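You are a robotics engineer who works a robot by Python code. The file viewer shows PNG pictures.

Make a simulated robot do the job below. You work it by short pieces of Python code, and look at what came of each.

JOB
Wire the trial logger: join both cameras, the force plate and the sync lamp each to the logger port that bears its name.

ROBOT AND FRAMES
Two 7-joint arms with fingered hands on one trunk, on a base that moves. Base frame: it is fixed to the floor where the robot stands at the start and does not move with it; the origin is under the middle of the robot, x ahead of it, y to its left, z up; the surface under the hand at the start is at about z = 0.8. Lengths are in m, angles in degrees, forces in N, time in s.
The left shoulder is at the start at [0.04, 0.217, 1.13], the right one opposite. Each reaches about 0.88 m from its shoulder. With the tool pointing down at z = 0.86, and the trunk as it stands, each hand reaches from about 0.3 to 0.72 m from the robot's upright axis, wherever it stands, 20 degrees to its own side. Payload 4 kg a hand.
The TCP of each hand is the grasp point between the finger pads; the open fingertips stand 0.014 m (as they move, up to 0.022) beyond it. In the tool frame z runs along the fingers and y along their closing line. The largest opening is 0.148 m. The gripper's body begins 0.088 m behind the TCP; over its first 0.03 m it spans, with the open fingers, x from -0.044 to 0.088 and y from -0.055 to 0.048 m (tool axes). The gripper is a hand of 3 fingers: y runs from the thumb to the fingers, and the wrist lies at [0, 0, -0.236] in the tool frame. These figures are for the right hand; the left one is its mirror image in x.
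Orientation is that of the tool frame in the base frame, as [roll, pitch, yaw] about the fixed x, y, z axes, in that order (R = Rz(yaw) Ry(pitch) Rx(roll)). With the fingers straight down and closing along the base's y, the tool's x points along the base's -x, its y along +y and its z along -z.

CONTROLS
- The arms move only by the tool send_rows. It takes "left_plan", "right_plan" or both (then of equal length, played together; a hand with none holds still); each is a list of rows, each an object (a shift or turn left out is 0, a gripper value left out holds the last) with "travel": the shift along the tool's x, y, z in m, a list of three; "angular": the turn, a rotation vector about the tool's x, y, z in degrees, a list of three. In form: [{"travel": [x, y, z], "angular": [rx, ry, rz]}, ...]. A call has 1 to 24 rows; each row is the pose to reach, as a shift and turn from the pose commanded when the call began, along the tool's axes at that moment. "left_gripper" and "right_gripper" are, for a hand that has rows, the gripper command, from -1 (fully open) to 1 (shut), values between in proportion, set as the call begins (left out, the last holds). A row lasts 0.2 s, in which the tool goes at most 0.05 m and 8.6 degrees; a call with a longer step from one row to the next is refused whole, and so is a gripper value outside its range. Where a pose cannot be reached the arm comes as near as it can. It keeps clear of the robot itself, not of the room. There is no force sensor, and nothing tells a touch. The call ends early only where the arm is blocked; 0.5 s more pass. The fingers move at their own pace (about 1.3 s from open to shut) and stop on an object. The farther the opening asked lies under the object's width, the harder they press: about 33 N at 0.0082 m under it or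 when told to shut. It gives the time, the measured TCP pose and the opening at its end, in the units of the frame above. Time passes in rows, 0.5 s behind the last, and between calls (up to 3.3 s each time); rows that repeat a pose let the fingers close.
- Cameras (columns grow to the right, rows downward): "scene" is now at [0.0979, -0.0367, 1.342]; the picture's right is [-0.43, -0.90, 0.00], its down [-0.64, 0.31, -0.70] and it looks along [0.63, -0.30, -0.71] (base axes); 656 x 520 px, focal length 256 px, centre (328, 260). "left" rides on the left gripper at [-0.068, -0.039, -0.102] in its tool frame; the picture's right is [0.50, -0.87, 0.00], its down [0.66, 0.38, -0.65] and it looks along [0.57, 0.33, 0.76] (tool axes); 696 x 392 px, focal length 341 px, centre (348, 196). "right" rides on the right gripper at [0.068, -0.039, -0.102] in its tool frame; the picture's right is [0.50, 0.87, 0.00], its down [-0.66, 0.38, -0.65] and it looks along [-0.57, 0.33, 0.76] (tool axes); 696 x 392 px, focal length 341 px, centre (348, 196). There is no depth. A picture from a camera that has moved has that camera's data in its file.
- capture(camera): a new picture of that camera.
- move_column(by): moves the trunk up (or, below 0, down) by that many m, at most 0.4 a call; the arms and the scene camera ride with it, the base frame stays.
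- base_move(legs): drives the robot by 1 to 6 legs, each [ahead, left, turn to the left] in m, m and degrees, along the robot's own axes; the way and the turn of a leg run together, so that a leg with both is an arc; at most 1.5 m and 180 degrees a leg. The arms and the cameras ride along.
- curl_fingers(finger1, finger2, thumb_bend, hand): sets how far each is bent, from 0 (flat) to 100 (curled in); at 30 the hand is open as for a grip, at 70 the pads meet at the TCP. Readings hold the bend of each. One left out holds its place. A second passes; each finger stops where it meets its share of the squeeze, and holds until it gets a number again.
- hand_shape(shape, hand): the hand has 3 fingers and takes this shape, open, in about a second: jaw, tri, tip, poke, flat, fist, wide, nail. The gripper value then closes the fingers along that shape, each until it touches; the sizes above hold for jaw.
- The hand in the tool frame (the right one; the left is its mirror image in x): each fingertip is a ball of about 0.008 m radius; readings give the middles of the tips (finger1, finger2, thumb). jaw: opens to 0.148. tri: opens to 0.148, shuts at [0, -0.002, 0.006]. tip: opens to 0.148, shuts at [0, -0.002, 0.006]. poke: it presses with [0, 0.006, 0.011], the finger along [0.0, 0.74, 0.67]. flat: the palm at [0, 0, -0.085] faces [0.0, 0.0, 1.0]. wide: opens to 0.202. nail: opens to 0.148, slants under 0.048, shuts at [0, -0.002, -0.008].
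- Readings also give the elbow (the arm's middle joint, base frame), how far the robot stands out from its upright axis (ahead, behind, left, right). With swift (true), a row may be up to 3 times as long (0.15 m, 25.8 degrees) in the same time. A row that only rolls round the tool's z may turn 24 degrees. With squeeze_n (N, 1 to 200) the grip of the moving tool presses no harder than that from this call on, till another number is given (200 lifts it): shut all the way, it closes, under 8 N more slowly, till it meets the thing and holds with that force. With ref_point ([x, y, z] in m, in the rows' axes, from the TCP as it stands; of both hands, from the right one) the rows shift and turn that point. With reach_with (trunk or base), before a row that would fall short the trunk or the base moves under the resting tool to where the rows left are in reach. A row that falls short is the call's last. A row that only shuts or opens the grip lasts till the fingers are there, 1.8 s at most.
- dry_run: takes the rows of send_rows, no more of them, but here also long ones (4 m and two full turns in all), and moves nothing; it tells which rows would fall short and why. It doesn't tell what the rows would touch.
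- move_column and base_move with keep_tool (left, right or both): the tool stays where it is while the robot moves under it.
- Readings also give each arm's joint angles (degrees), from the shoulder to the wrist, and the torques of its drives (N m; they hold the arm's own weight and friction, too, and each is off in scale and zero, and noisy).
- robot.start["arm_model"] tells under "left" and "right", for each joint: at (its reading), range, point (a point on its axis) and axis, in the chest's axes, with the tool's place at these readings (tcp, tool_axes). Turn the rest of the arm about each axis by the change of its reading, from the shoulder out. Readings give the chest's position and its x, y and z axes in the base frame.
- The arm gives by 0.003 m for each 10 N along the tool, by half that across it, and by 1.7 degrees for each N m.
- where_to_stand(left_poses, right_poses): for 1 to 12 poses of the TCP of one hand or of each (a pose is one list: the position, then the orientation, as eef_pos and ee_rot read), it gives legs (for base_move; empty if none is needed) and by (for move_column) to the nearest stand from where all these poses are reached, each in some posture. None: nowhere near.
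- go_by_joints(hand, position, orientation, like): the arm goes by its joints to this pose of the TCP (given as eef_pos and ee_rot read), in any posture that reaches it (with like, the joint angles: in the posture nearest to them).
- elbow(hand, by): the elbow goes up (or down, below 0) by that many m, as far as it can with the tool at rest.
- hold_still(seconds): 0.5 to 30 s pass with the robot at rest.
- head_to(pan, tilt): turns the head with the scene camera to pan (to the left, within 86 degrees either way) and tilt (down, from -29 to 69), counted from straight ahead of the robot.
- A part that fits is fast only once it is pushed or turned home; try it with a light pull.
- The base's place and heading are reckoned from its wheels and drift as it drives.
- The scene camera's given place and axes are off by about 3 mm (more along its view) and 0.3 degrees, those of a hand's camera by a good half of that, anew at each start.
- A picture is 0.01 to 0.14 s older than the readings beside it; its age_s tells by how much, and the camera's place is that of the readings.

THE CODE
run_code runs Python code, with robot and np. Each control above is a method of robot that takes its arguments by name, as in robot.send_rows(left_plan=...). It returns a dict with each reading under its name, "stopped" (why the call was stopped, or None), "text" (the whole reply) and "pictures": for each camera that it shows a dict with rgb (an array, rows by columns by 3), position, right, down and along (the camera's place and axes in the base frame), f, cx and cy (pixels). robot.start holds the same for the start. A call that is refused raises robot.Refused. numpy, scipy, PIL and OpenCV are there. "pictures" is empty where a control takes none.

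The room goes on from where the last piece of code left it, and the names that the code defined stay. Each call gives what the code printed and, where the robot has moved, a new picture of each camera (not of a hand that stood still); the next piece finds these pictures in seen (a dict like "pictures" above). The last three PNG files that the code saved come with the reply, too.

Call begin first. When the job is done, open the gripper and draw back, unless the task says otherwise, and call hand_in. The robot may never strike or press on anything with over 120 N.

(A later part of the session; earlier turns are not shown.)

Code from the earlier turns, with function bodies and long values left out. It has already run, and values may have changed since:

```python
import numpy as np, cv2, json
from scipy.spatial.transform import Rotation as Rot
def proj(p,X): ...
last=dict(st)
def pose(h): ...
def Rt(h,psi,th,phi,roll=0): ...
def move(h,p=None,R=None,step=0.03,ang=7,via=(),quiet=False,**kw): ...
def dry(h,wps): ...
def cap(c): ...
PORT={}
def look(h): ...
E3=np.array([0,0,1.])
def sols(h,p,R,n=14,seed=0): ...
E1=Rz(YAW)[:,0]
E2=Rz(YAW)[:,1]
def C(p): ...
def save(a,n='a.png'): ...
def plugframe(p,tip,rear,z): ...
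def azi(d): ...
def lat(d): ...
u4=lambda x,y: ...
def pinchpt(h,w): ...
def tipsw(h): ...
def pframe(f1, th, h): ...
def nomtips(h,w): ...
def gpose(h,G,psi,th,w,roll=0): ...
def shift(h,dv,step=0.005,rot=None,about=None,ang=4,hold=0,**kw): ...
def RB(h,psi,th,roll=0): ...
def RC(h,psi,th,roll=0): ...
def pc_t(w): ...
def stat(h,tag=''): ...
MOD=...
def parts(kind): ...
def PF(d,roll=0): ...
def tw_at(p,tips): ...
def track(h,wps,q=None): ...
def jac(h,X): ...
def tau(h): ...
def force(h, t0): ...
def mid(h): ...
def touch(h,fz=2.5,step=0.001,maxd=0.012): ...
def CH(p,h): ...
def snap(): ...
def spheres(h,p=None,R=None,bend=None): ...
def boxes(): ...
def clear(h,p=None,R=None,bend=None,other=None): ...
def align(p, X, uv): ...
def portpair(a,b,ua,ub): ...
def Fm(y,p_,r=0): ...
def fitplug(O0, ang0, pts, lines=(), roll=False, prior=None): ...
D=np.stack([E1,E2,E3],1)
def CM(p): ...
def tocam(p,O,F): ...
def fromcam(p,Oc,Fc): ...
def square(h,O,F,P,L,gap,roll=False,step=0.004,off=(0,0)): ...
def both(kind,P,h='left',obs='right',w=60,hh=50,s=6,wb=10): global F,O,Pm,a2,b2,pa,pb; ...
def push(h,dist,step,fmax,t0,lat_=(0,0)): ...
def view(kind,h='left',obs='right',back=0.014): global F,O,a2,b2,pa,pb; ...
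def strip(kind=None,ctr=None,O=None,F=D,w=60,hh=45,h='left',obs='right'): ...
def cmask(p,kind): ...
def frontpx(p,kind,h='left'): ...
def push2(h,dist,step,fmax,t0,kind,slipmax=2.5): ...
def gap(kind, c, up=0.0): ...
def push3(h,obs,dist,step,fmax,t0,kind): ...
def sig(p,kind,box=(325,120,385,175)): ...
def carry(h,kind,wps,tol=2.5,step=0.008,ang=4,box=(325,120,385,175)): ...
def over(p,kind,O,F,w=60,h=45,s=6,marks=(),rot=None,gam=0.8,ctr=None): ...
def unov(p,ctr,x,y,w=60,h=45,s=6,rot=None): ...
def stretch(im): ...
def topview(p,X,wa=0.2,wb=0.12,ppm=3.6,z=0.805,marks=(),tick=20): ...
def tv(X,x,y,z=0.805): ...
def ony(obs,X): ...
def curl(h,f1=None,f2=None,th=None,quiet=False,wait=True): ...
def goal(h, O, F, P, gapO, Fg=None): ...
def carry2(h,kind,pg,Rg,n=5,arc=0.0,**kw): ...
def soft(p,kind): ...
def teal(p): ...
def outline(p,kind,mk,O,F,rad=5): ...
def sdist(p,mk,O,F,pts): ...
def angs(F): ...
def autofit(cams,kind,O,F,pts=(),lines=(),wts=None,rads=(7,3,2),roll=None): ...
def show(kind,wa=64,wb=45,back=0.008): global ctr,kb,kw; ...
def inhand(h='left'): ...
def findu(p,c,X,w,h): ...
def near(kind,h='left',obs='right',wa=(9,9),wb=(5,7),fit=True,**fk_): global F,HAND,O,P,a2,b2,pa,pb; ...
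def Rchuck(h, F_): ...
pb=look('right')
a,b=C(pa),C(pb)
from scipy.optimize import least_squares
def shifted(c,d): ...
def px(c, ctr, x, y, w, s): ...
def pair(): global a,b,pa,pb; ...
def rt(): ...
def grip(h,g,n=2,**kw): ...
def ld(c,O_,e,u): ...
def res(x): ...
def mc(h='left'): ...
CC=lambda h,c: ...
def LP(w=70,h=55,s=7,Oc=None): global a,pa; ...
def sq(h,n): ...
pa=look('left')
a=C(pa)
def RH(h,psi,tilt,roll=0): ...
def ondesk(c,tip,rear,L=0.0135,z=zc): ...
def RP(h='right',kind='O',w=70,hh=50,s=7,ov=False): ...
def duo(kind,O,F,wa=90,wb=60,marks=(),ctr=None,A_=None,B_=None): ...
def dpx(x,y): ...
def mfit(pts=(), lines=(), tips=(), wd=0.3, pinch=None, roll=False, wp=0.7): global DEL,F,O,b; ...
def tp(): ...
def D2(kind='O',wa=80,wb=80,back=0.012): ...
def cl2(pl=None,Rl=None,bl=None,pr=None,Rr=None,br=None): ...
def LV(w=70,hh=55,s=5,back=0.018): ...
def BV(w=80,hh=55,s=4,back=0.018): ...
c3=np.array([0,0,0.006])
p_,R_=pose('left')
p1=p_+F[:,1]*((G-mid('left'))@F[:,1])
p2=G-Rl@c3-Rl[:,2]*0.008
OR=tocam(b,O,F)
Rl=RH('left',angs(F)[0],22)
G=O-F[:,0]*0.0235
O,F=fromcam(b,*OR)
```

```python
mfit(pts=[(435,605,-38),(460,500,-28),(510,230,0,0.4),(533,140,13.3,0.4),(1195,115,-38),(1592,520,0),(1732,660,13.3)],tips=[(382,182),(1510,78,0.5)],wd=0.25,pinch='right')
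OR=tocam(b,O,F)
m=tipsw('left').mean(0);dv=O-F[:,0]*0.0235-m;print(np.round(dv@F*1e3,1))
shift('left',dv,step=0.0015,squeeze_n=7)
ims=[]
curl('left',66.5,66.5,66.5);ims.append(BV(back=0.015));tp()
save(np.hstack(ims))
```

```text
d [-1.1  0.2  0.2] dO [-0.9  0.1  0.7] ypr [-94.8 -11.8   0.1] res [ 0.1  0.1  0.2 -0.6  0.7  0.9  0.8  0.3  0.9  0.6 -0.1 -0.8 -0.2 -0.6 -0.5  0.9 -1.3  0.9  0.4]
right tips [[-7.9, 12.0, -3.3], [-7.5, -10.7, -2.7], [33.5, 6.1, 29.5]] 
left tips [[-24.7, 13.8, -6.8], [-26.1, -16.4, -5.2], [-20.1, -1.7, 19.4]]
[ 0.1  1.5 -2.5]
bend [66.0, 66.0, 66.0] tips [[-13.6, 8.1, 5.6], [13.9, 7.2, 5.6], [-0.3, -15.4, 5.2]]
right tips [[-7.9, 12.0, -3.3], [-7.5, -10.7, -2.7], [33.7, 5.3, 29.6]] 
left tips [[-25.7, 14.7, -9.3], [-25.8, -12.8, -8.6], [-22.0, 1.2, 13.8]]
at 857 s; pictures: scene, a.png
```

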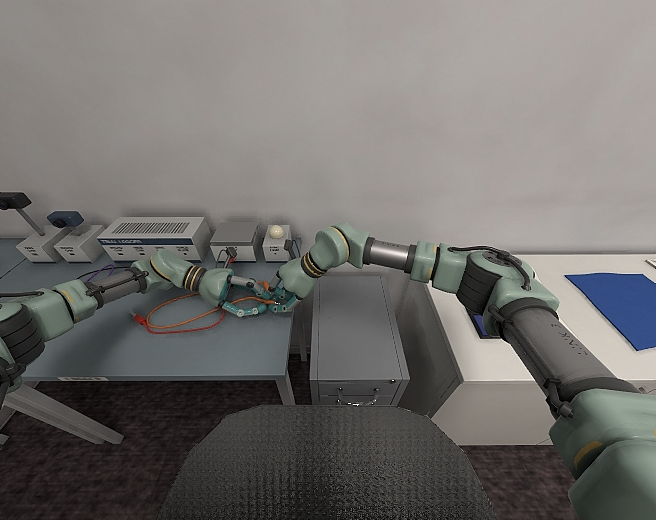

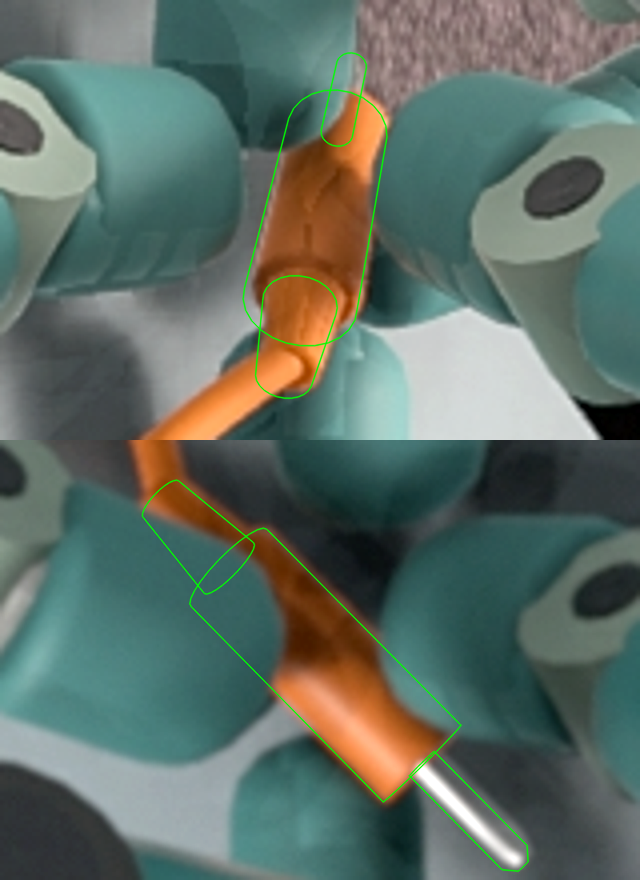

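```python
shift('left',F@np.array([0.002,-0.0006,0.0008]),step=0.0015)
ims=[]
curl('left',68.2,68.2,68.2);ims.append(BV(back=0.015));tp()
curl('right',63,63);ims.append(BV(back=0.015));print(last['left_fingertips'])
shift('right',[0,-0.04,0.006],step=0.005);ims.append(BV(back=0.015));print(last['left_fingertips'])
save(np.hstack(ims))
```

```text
bend [68.0, 67.0, 68.0] tips [[-10.1, 6.1, 5.7], [11.0, 5.7, 6.3], [-0.6, -11.8, 5.7]]
right tips [[-7.4, 11.2, -2.2], [-6.9, -11.5, -1.5], [33.9, 4.7, 30.5]] 
left tips [[-22.2, 11.9, -7.1], [-21.8, -9.2, -7.0], [-19.1, 2.3, 10.4]]
bend [63.0, 63.0, 100.0] tips [[18.4, 10.4, 6.0], [-17.7, 11.5, 5.8], [-0.8, 29.0, -37.7]]
[[-0.0101, 0.0061, 0.0057], [0.011, 0.0057, 0.0063], [-0.0006, -0.0118, 0.0057]]
[[-0.0101, 0.0061, 0.0057], [0.011, 0.0057, 0.0063], [-0.0006, -0.0118, 0.0057]]
at 867 s; pictures: scene, right, left, a.png
```

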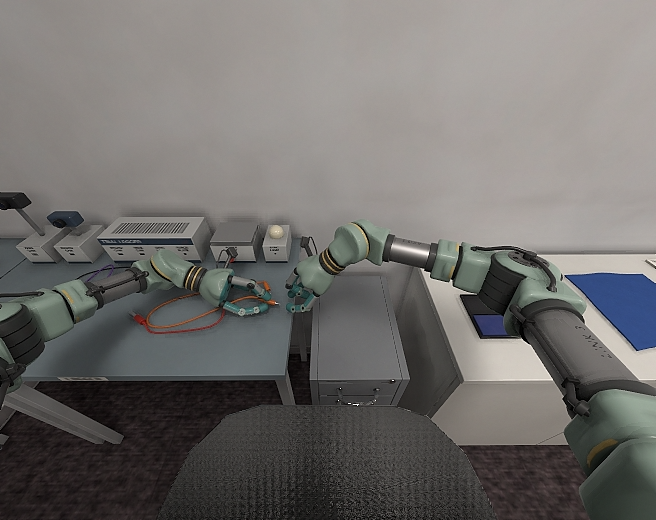

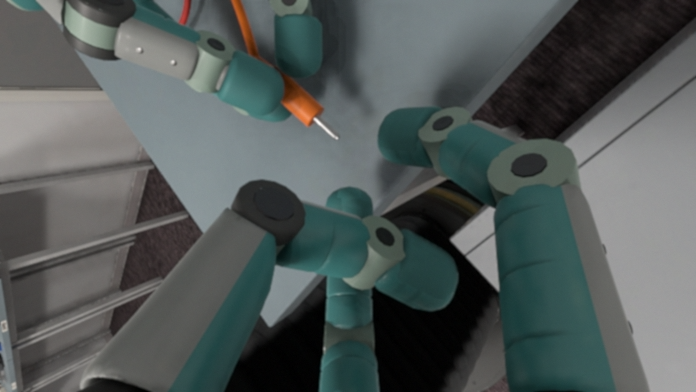

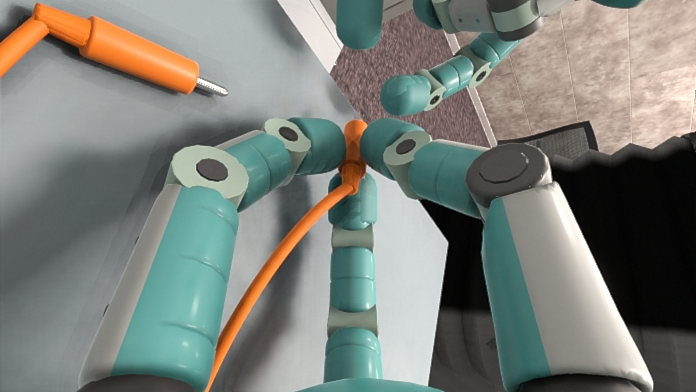

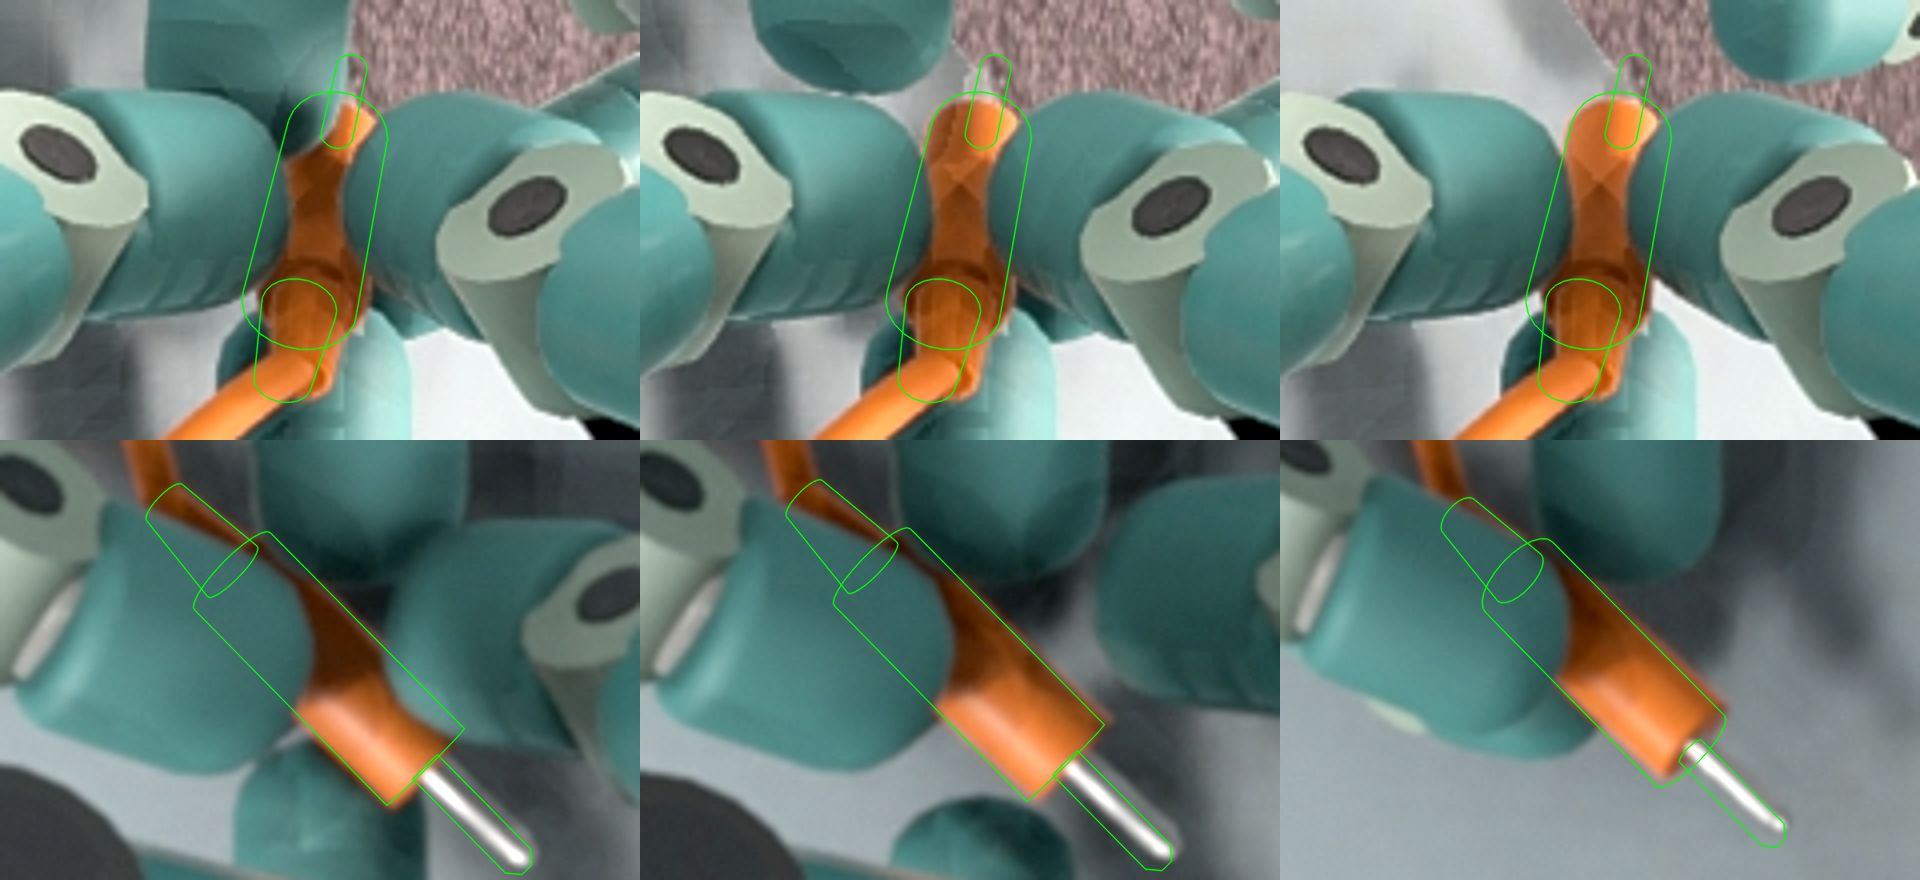

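```python
pair();D2(back=0.008,wa=60,wb=60)
```

```text
at 868 s; pictures: scene, a.png
```

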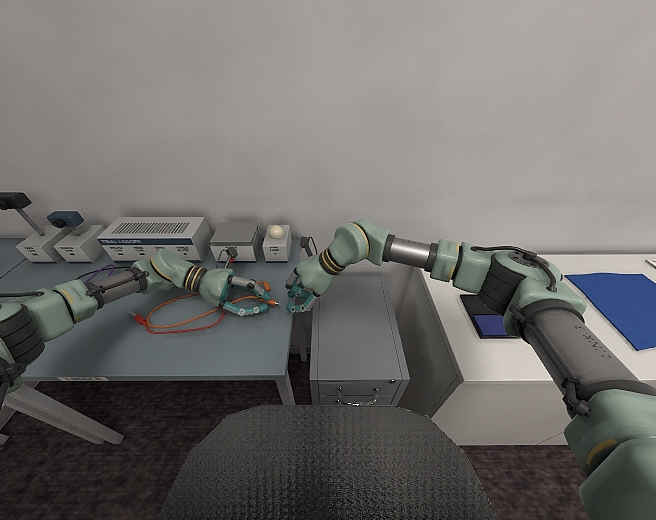

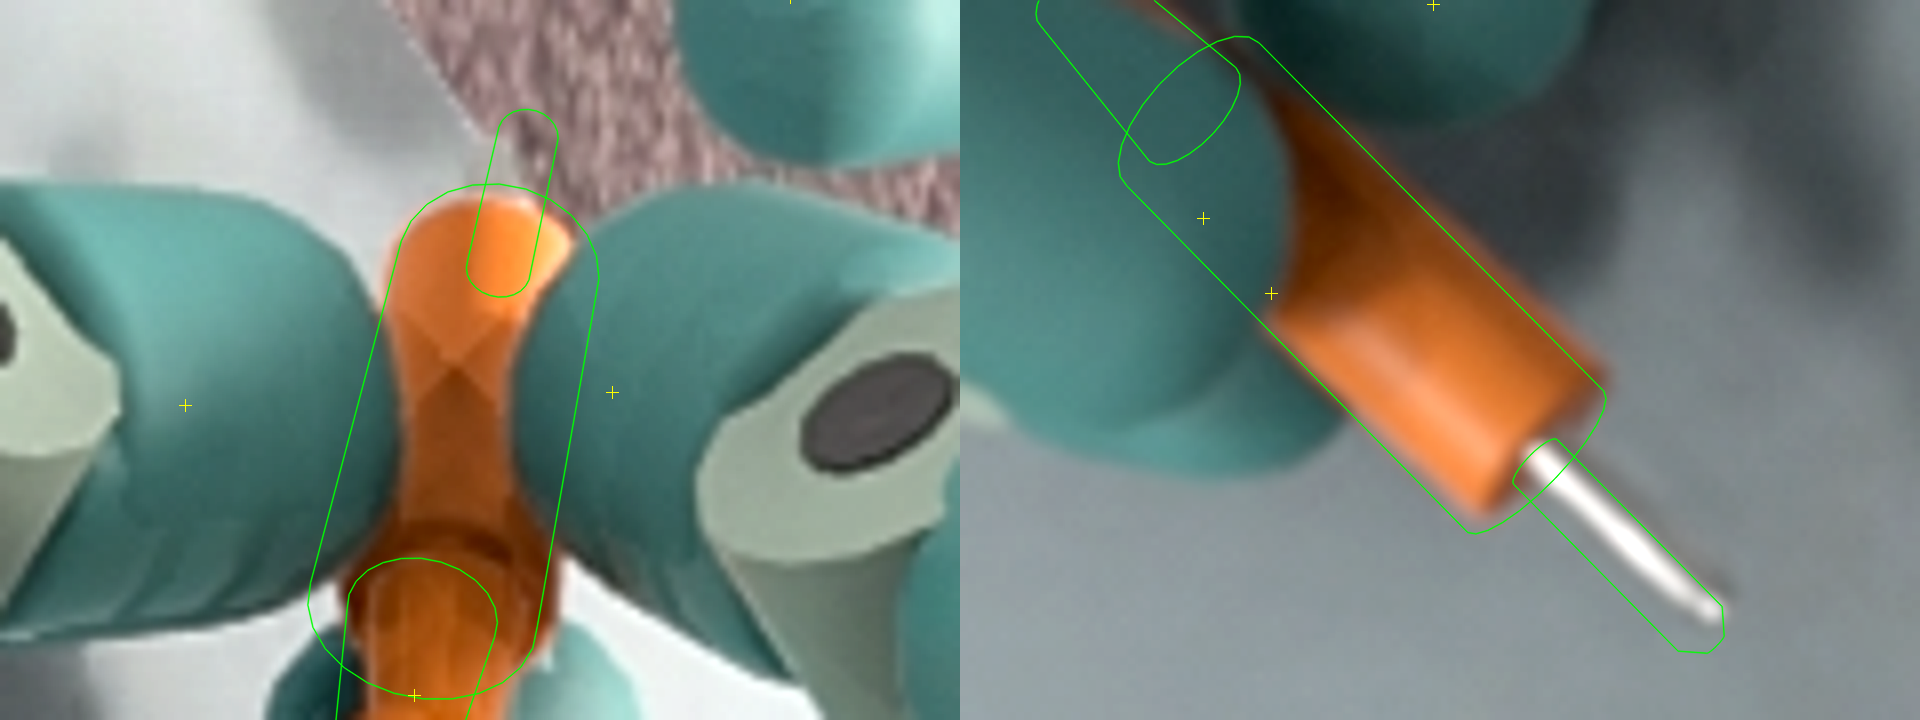

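```python
mfit(pts=[(450,605,-28),(482,275,0,0.7),(497,160,13.3,0.5),(1542,450,0),(1712,605,13.3)],lines=[(1330,235,(0,0))],tips=[(1415,15,0.3)],wd=0.3,pinch='left')
HAND=tocam(a,O,F);p_,R_=pose('left');print('axis in tool',np.round(F[:,0]@R_,3))
P=PORT['SL'].copy()
pg,Rg=goal('left',O,F,P,0.0145+0.03)
print(pg,np.round(Rg,2),clear('left',pg,Rg),clear('left',pg+E1*0.0445,Rg))
```

```text
d [ 0.1 -0.   0.9] dO [ 0.5  0.9 -0.4] ypr [-95.9 -17.2   0.1] res [-0.4 -0.4  0.1  0.4 -0.  -0.3  0.  -0.7  0.2  0.2 -0.8  1.  -0.3  0.5]
right tips [[29.6, 27.0, 14.7], [34.6, -8.8, 15.7], [65.4, 14.2, 48.0]] 
left tips [[-20.9, 11.2, -8.6], [-20.0, -9.9, -8.2], [-19.2, 1.7, 9.3]]
axis in tool [ 0.01  -0.087  0.996]
[ 0.5904 -0.5742  0.8378] [[-0.08 -0.09  0.99]
 [-1.    0.01 -0.08]
 [-0.   -1.   -0.09]] {'desk': 0, 'SL': 55, 'other': 8} {'desk': 0, 'SL': 10, 'other': 8}
at 868 s; pictures: none, as the robot has not moved
```

```python
Fg=Fm(0,-6)
pg,Rg=goal('left',O,F,P+E3*(0.0145*np.sin(np.radians(6))),0.0145+0.03,Fg)
p_,R_=pose('left');rv=Rot.from_matrix(Rg@R_.T).as_rotvec()
wps=[(p_+E3*0.03,R_)]+[(p_+(pg-p_)*t+E3*0.03,Rot.from_rotvec(rv*t).as_matrix()@R_) for t in np.linspace(0,1,7)[1:]]+[(pg,Rg),(pg+E1*0.045,Rg)]
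dry('left',wps);track('left',[(str(i),p,R) for i,(p,R) in enumerate(wps)])
Ro=Rt('right',72,35,178);po=P-0.07*E1-0.125*E2+np.array([0,0,0.012])
print(clear('right',po,Ro,bend=(40,45,40)))
move('right',pose('right')[0]+[0.02,-0.07,0.06],RC('right',85,35))
curl('right',40,45,40)
move('right',po,Ro,via=[(po+[-0.02,-0.02,0.06],Rt('right',78,35,-120)),(po+[0,-0.01,0.04],Ro)])
for p,R in wps: print(clear('left',p,R),end=' ')
```

```text
every row is in reach
left fingertips at the last pose, as now bent (base frame): [[0.64, -0.568, 0.835], [0.639, -0.589, 0.835], [0.643, -0.578, 0.853]]
0 [  55.   46.  -59.   74.  -71.   86. -111.] err 0.0 margin 61 elbow [ 0.2752 -0.2412  0.9789] wrist [ 0.5318 -0.3484  0.9524]
1 [ 46.  50. -52.  87. -70.  63. -93.] err 0.0 margin 57 elbow [ 0.2386 -0.2156  0.9612] wrist [ 0.4855 -0.3455  0.9476]
2 [ 43.  55. -56.  99. -69.  35. -72.] err 0.0 margin 45 elbow [ 0.217  -0.1945  0.9669] wrist [ 0.4405 -0.3601  0.9415]
3 [  30.   50.  -41.  108. -117.   28.  -24.] err 0.0 margin 36 elbow [ 0.1903 -0.209   0.9196] wrist [ 0.4015 -0.3913  0.9348]
4 [  14.   22.  -10.  115. -154.   55.  -28.] err 0.0 margin 10 elbow [ 0.1434 -0.3387  0.8025] wrist [ 0.3729 -0.4367  0.928 ]
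5 [  11.  -10.   14.  113. -164.   62.  -58.] err 0.271 margin 0 elbow [ 0.1131 -0.529   0.778 ] wrist [ 0.3606 -0.4754  0.8962]
6 [  11.  -23.   19.  108. -164.   42.  -60.] err 0.519 margin 0 elbow [ 0.1013 -0.6028  0.7982] wrist [ 0.361  -0.5247  0.8653]
7 [  10.  -23.   18.  105. -164.   39.  -59.] err 0.398 margin 0 elbow [ 0.0951 -0.6024  0.7965] wrist [ 0.3603 -0.5313  0.8479]
8 [  18.  -23.   21.   96. -164.   36.  -61.] err 0.371 margin 0 elbow [ 0.1383 -0.6052  0.8107] wrist [ 0.4067 -0.5382  0.8501]
{'desk': 15, 'SL': 62, 'other': 108}
right at [ 0.5073 -0.6959  0.9008] err mm [-0.9 -1.3 -1.4] deg [ 0.1 -0.  -0.1] q [85.4, 24.5, -88.0, 88.4, -98.4, 67.5, -44.3]
bend [44.0, 48.0, 66.0] tips [[48.4, 27.9, 7.3], [-43.1, 25.7, 5.8], [-0.3, -7.5, -0.4]]
right at [ 0.5783 -0.7011  0.8524] err mm [-1.3 -1.3  0.6] deg [ 0.3 -0.2 -0.1] q [77.5, 18.6, -82.3, 73.7, -108.3, 66.3, 82.1]
{'desk': 40, 'FP': 83, 'other': 112} {'desk': 40, 'FP': 93, 'other': 102} {'desk': 41, 'FP': 106, 'other': 89} {'desk': 42, 'SL': 99, 'other': 77} {'desk': 43, 'SL': 85, 'other': 69} {'desk': 44, 'SL': 71, 'other': 58} {'desk': 45, 'SL': 55, 'other': 44} {'desk': 15, 'SL': 54, 'other': 59} {'desk': 15, 'SL': 9, 'other': 47}
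at 877 s; pictures: scene, right
```

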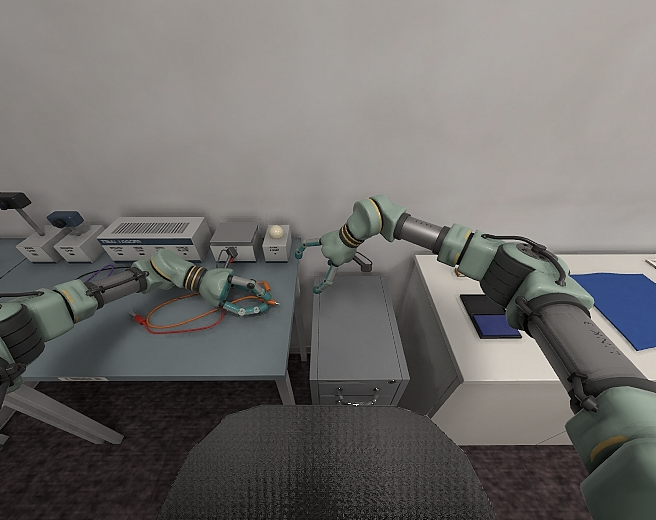

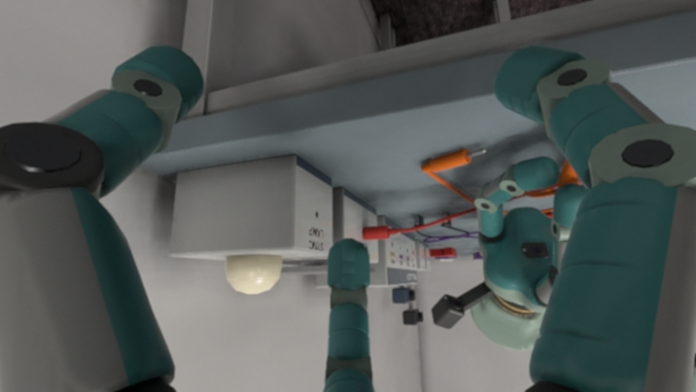

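```python
ims=[]
for p,R in wps[:7]:
    move('left',p,R,step=0.008,ang=4,quiet=True);print(last['left_joint angles'],last['left_elbow'],last['left_bend'],last['stopped'])
    ims.append(cap('left')['rgb'][90:260,270:430])
    if last['left_elbow'][2]<0.86 or last['stopped']: break
save(cv2.resize(np.hstack(ims),None,fx=1.7,fy=1.7))
```

```text
[70.5, 49.5, -89.0, 75.6, -46.9, 74.6, -119.3] [0.287, -0.2276, 1.0391] [68.0, 67.0, 68.0] None
[65.1, 55.4, -84.5, 87.9, -40.0, 49.7, -106.0] [0.2578, -0.2013, 1.0287] [68.0, 67.0, 68.0] None
[61.2, 59.0, -83.5, 99.4, -35.7, 22.4, -92.3] [0.2329, -0.1845, 1.0278] [68.0, 67.0, 68.0] None
[63.8, 59.3, -91.2, 109.1, -29.3, -8.0, -78.8] [0.2355, -0.1837, 1.031] [68.0, 67.0, 68.0] None
[62.5, 55.5, -92.4, 115.5, -13.5, -37.7, -76.7] [0.2507, -0.1979, 1.0165] [68.0, 67.0, 68.0] None
[57.1, 47.6, -87.1, 117.6, -2.2, -66.2, -71.7] [0.2671, -0.2352, 0.9815] [68.0, 67.0, 68.0] None
[51.2, 38.0, -79.3, 114.8, 4.1, -89.3, -66.2] [0.2777, -0.284, 0.9349] [68.0, 67.0, 68.0] None
at 887 s; pictures: scene, left, a.png
```

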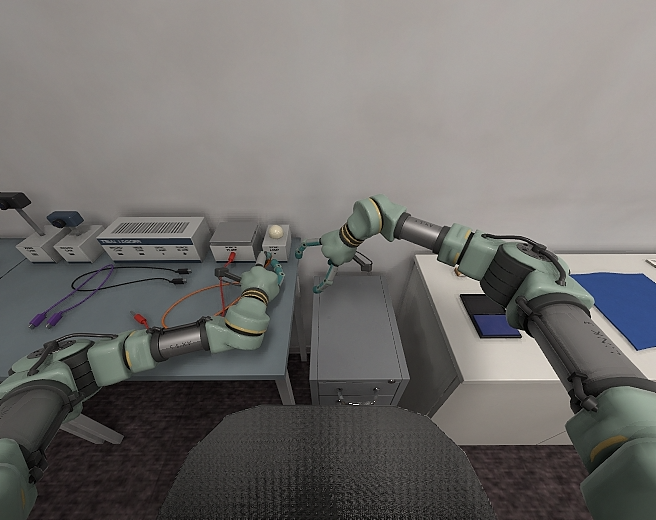

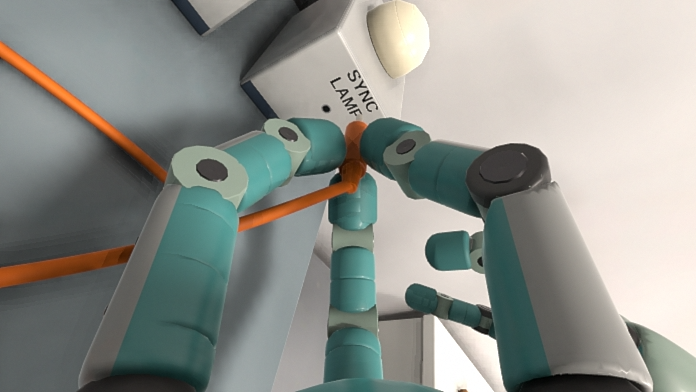

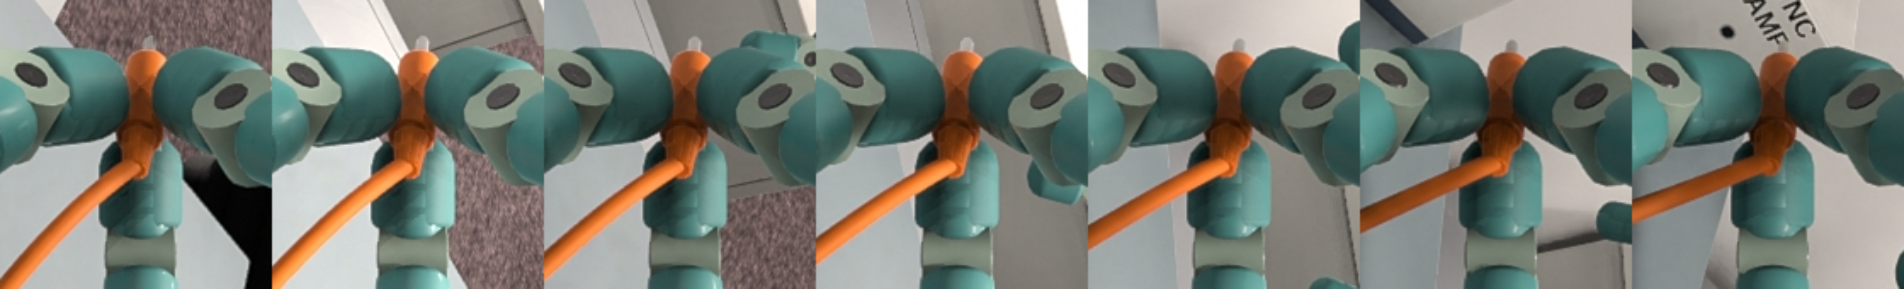

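```python
t0=tau('left')
move('left',pg+E3*0.012,Rg,step=0.004);print(force('left',t0),last['left_elbow'])
move('left',pg+E1*0.012,Rg,step=0.003);print(force('left',t0),last['left_elbow'])
DEL=np.zeros(3);pair();O,F=fromcam(a,*HAND)
save(np.hstack([pa['rgb'],pb['rgb'][::-1,::-1]]),'b.png')
duo('O',O,F,wa=60,wb=60,marks=[P],ctr=O+F[:,0]*0.01)
```

```text
left at [ 0.5907 -0.5732  0.8528] err mm [ 0.4  1.  -1.2] deg [-0.  -0.1 -0.3] q [50.6, 37.5, -81.5, 112.1, 1.1, -87.6, -64.0]
[0.8914 0.3036 0.0262] [0.2791, -0.2891, 0.9326]
left at [ 0.6018 -0.5749  0.8446] err mm [-0.5  0.3  2.6] deg [ 0.4 -0.1  0.2] q [50.9, 36.2, -81.9, 108.4, 0.0, -85.8, -63.8]
[ 0.6038  0.3368 -0.26  ] [0.2812, -0.2955, 0.9344]
at 891 s; pictures: scene, left, b.png, a.png
```

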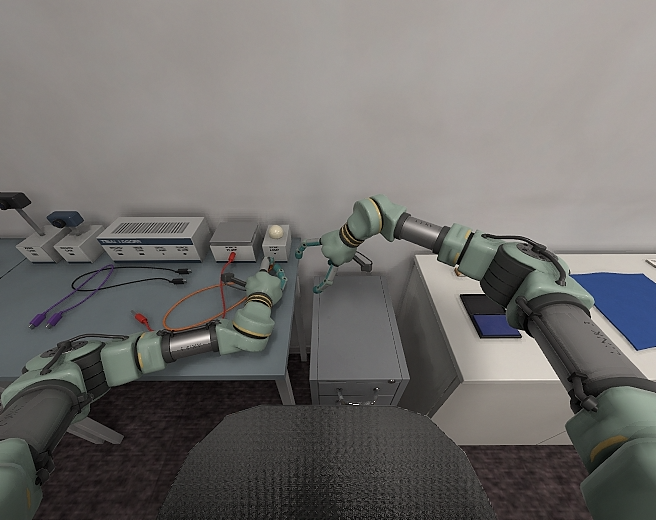

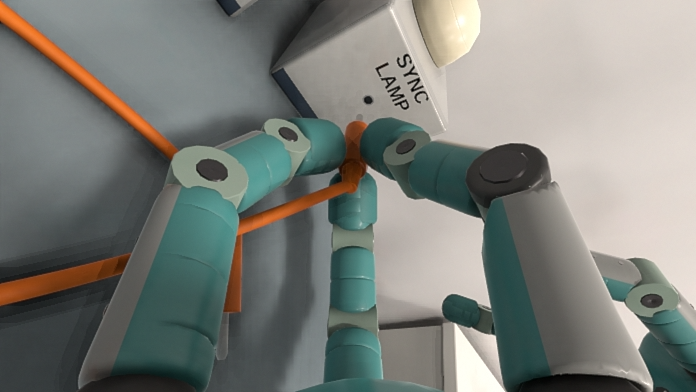

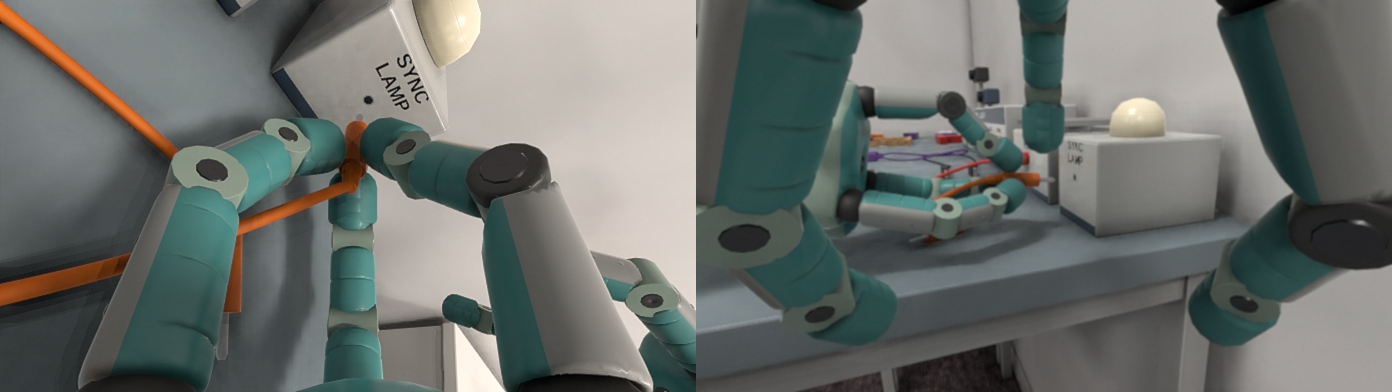

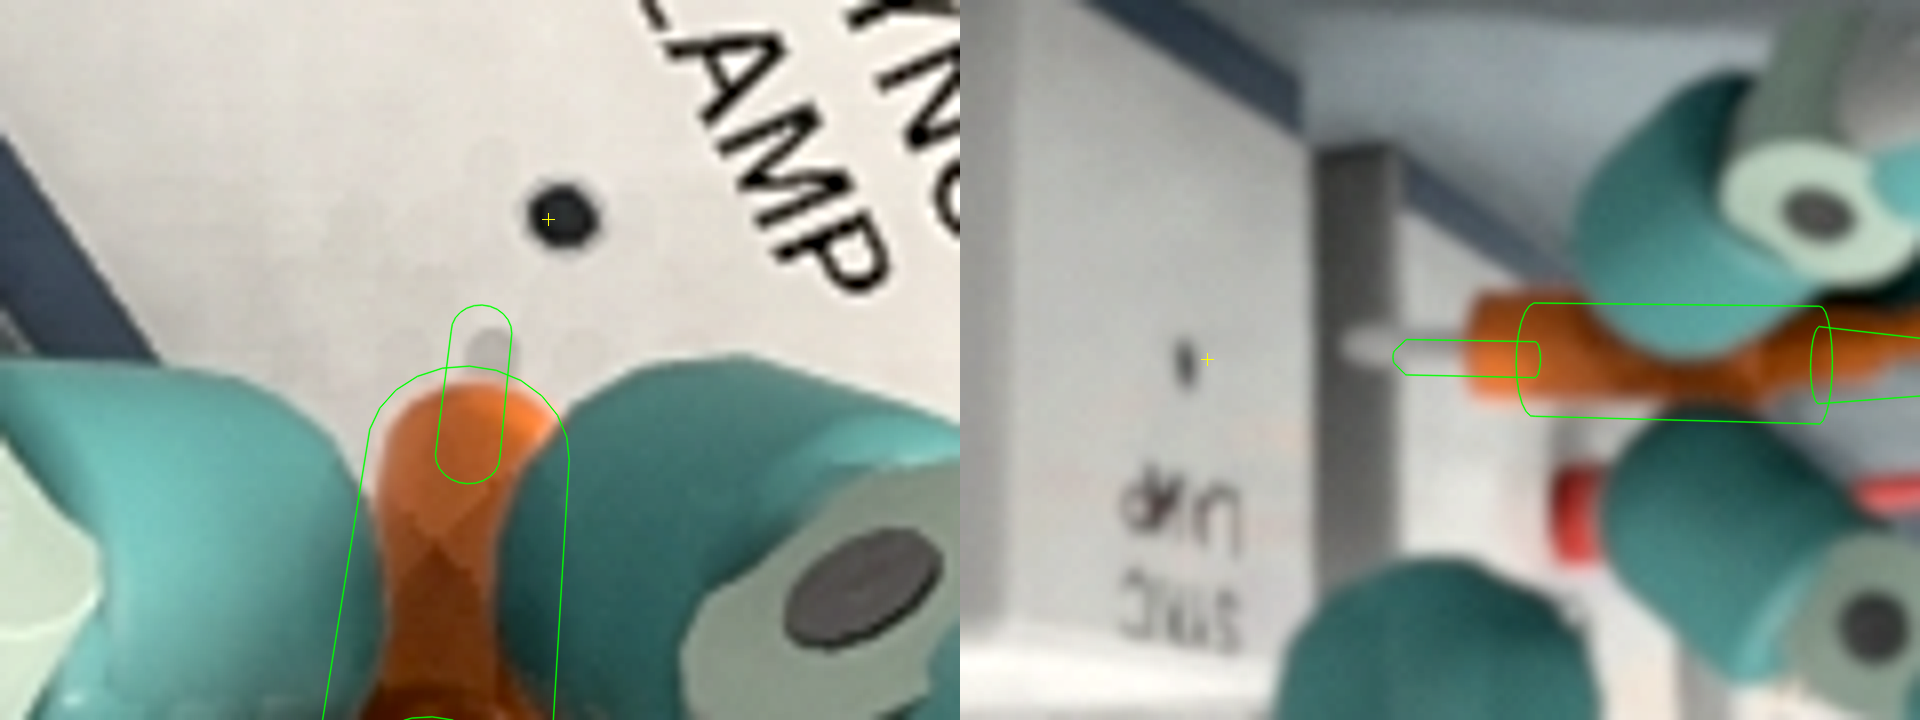

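```python
def relfit(port,pts,lines=(),roll=False,L=0.0145,keep=0.3):
    # align both cameras to the port, then fit the plug; the chuck's place in the hand is a soft prior
    global a,b,O,F,P,HAND
    us=[dpx(*u) for u in port];ua=[u for c,u in us if c=='a'][0];ub=[u for c,u in us if c=='b'][0]
    U=[dpx(*t[:2]) for t in pts];UL=[dpx(*t[:2]) for t in lines]
    P,a,b=portpair(a,b,ua,ub);cs={'a':a,'b':b}
    O0,F0=fromcam(a,*HAND);a0=angs(F0);c0=O0-F0[:,0]*0.021
    def res(x):
        O_=O0+x[:3]*1e-3;F_=Fm(*x[3:6]);r=[]
        for t,(c,u) in zip(pts,U):
            X=np.array(t[2] if np.ndim(t[2]) else [t[2],0,0])*1e-3;r.append((t[3] if len(t)>3 else 1)*(proj(cs[c],O_+F_@X)-u))
        for t,(c,u) in zip(lines,UL): r.append([ld(cs[c],O_+F_@np.r_[0,t[2]]*1e-3,F_[:,0],u)])
        r.append((O_-F_[:,0]*0.021-c0)*1e3*keep);r.append((x[3:]-a0)*[0.05,0.05,0.05 if roll else 3]);return np.concatenate(r)
    s=least_squares(res,np.r_[0,0,0,a0]);x=s.x;O=O0+x[:3]*1e-3;F=Fm(*x[3:]);HAND=tocam(a,O,F)
    print('res',np.round(s.fun[:-3],1),'\nypr',np.round(x[3:],1),'tip rel port',np.round((O+F[:,0]*L-P)@D*1e3,1),'front',np.round((O-P)@D*1e3,1))
relfit([(563,216),(1186,362)],[(491,354,12.75),(470,470,0,0.5),(1363,346,12.75),(1482,345,0)],lines=[(1780,345,(0,0))])
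duo('O',O,F,wa=60,wb=60,marks=[P],ctr=O+F[:,0]*0.01)
```

```text
port [ 0.6622 -0.5827  0.8401] [array([ 0.1, -0. ]), array([ 0., -0.])]
res [ 0.4 -0.2  0.4 -0.4  0.1 -0.7  0.7 -0.4  0.1  1.1 -0.7 -0.6] 
ypr [-1.7 -5.3  0.5] tip rel port [-16.5   1.9  -1.1] front [-30.9   2.3   0.2]
at 891 s; pictures: a.png
```

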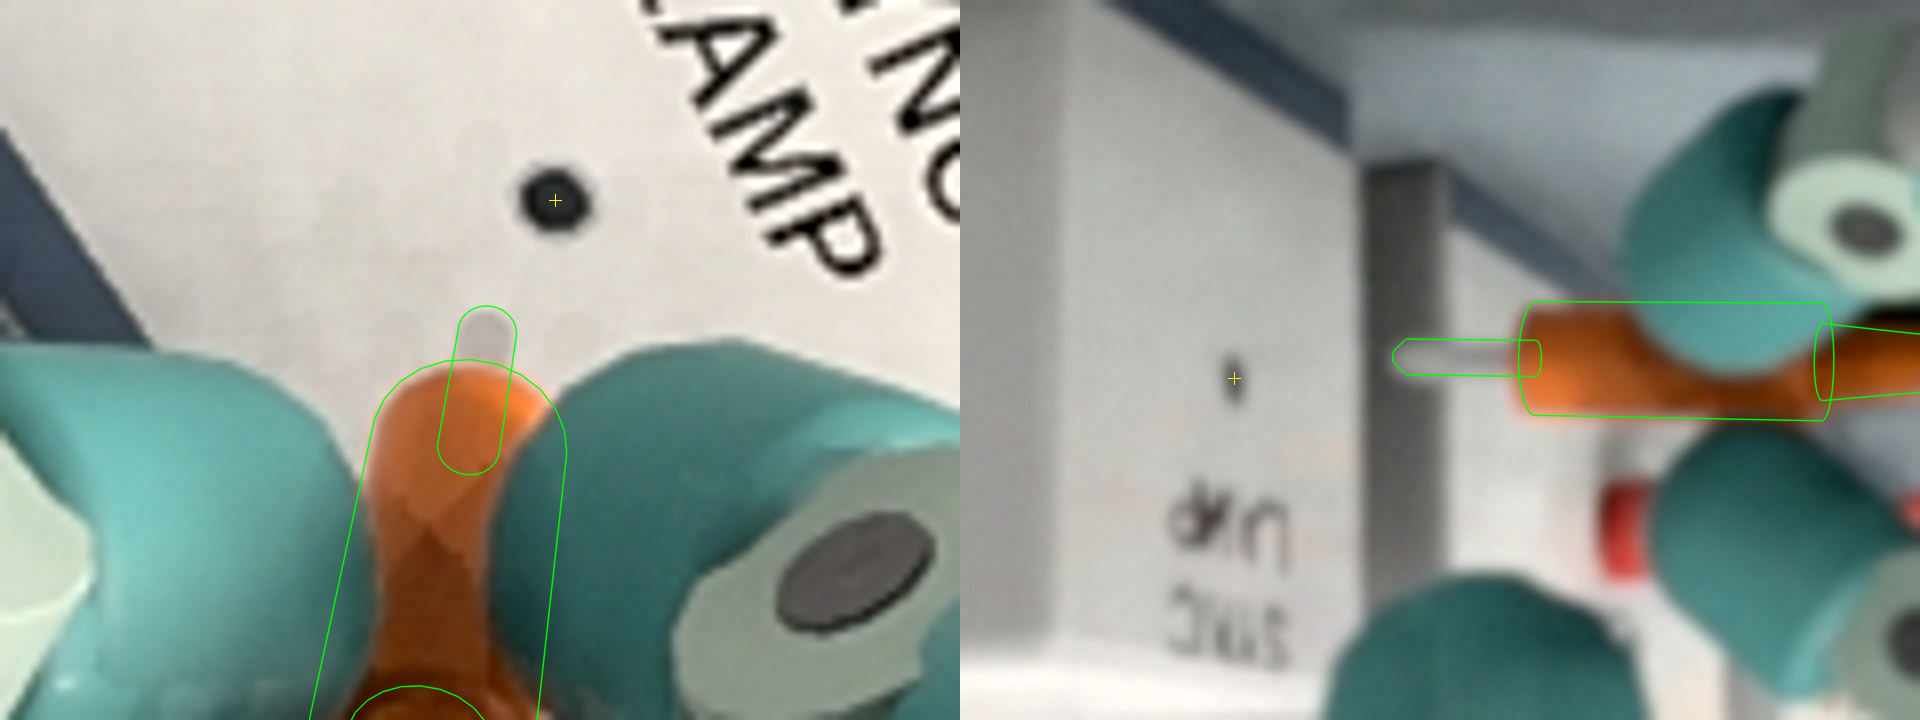

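```python
def approach(gapmm,L=0.0145,Fg=None,off=(0,0),step=0.002):
    global O,F
    tip=O+F[:,0]*L;dv=P-E1*gapmm*1e-3+(E2*off[0]+E3*off[1])*1e-3-tip
    rv=None if Fg is None else Rot.from_matrix(Fg@F.T).as_rotvec(degrees=True)
    print('move',np.round(dv@D*1e3,1),None if rv is None else np.round(rv@D,1))
    shift('left',dv,step=step,rot=rv,about=tip,ang=2)
def look2(kind='O',wa=48,wb=40,ahead=0.008,wpa=(9,9),wpb=(4,6)):
    global a,b,O,F,pa,pb
    bo=b;pa=look('left');pb=look('right');a=C(pa);b=dict(bo);b['rgb']=pb['rgb']
    ua=findu(pa,a,P,*wpa)
    if ua is not None and np.linalg.norm(ua-proj(a,P))<8: a=align(a,P,ua)
    else: print('no port in a')
    O,F=fromcam(a,*HAND);print('tip by own camera',np.round((O+F[:,0]*MOD[kind]['L']-P)@D*1e3,1))
    duo(kind,O,F,wa=wa,wb=wb,marks=[P],ctr=O+F[:,0]*ahead)
approach(4,Fg=Fm(0,-5.3));look2()
```

```text
move [12.5 -1.9  1.1] [-0.5 -0.   1.7]
tip by own camera [-3.2 -0.3 -0.8]
at 894 s; pictures: scene, left, a.png
```

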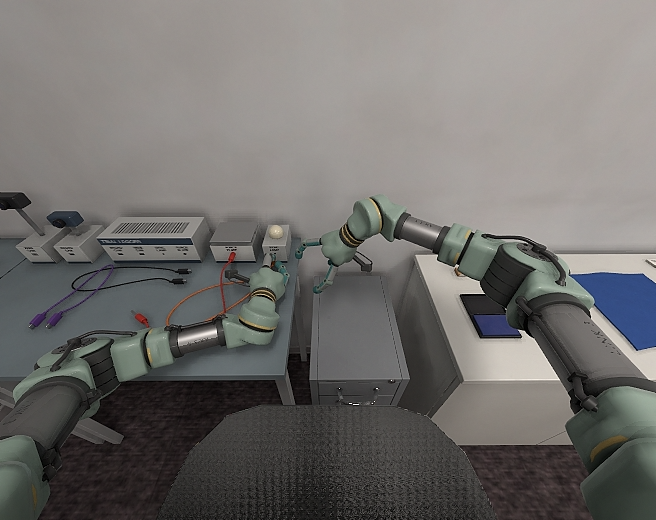

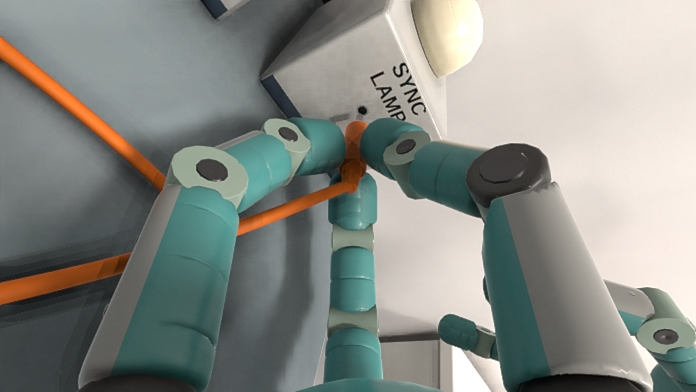

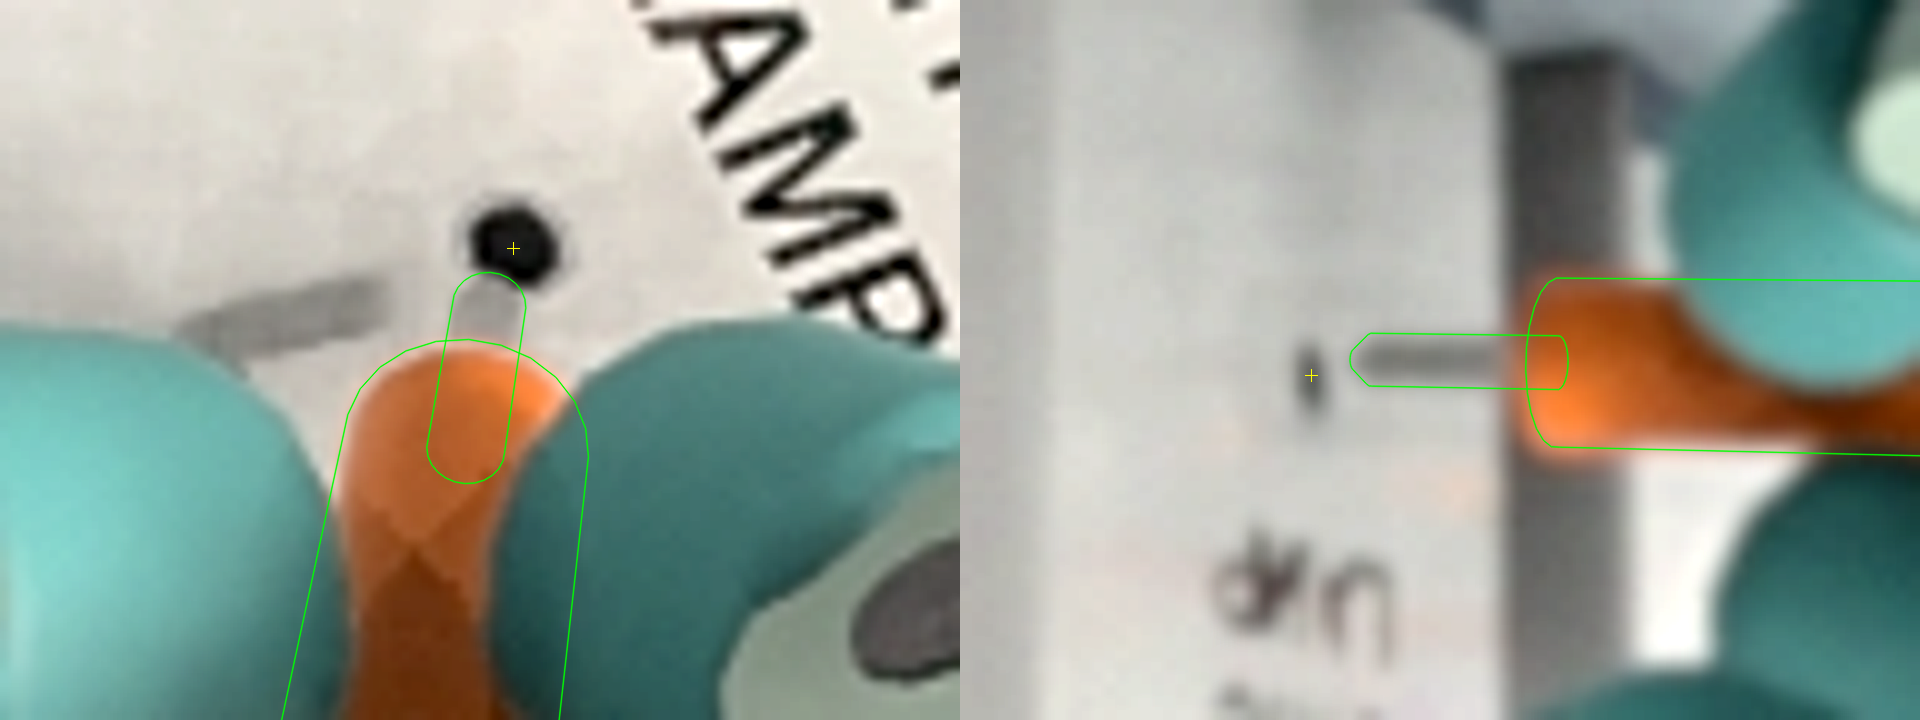

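```python
t0=tau('left')
shift('left',D@np.array([0.0022,0.0002,0.001]),step=0.0015);print(force('left',t0));look2()
```

```text
[-1.5966 -0.3973  0.7273]
tip by own camera [-1.3 -0.5  0.1]
at 896 s; pictures: scene, a.png
```

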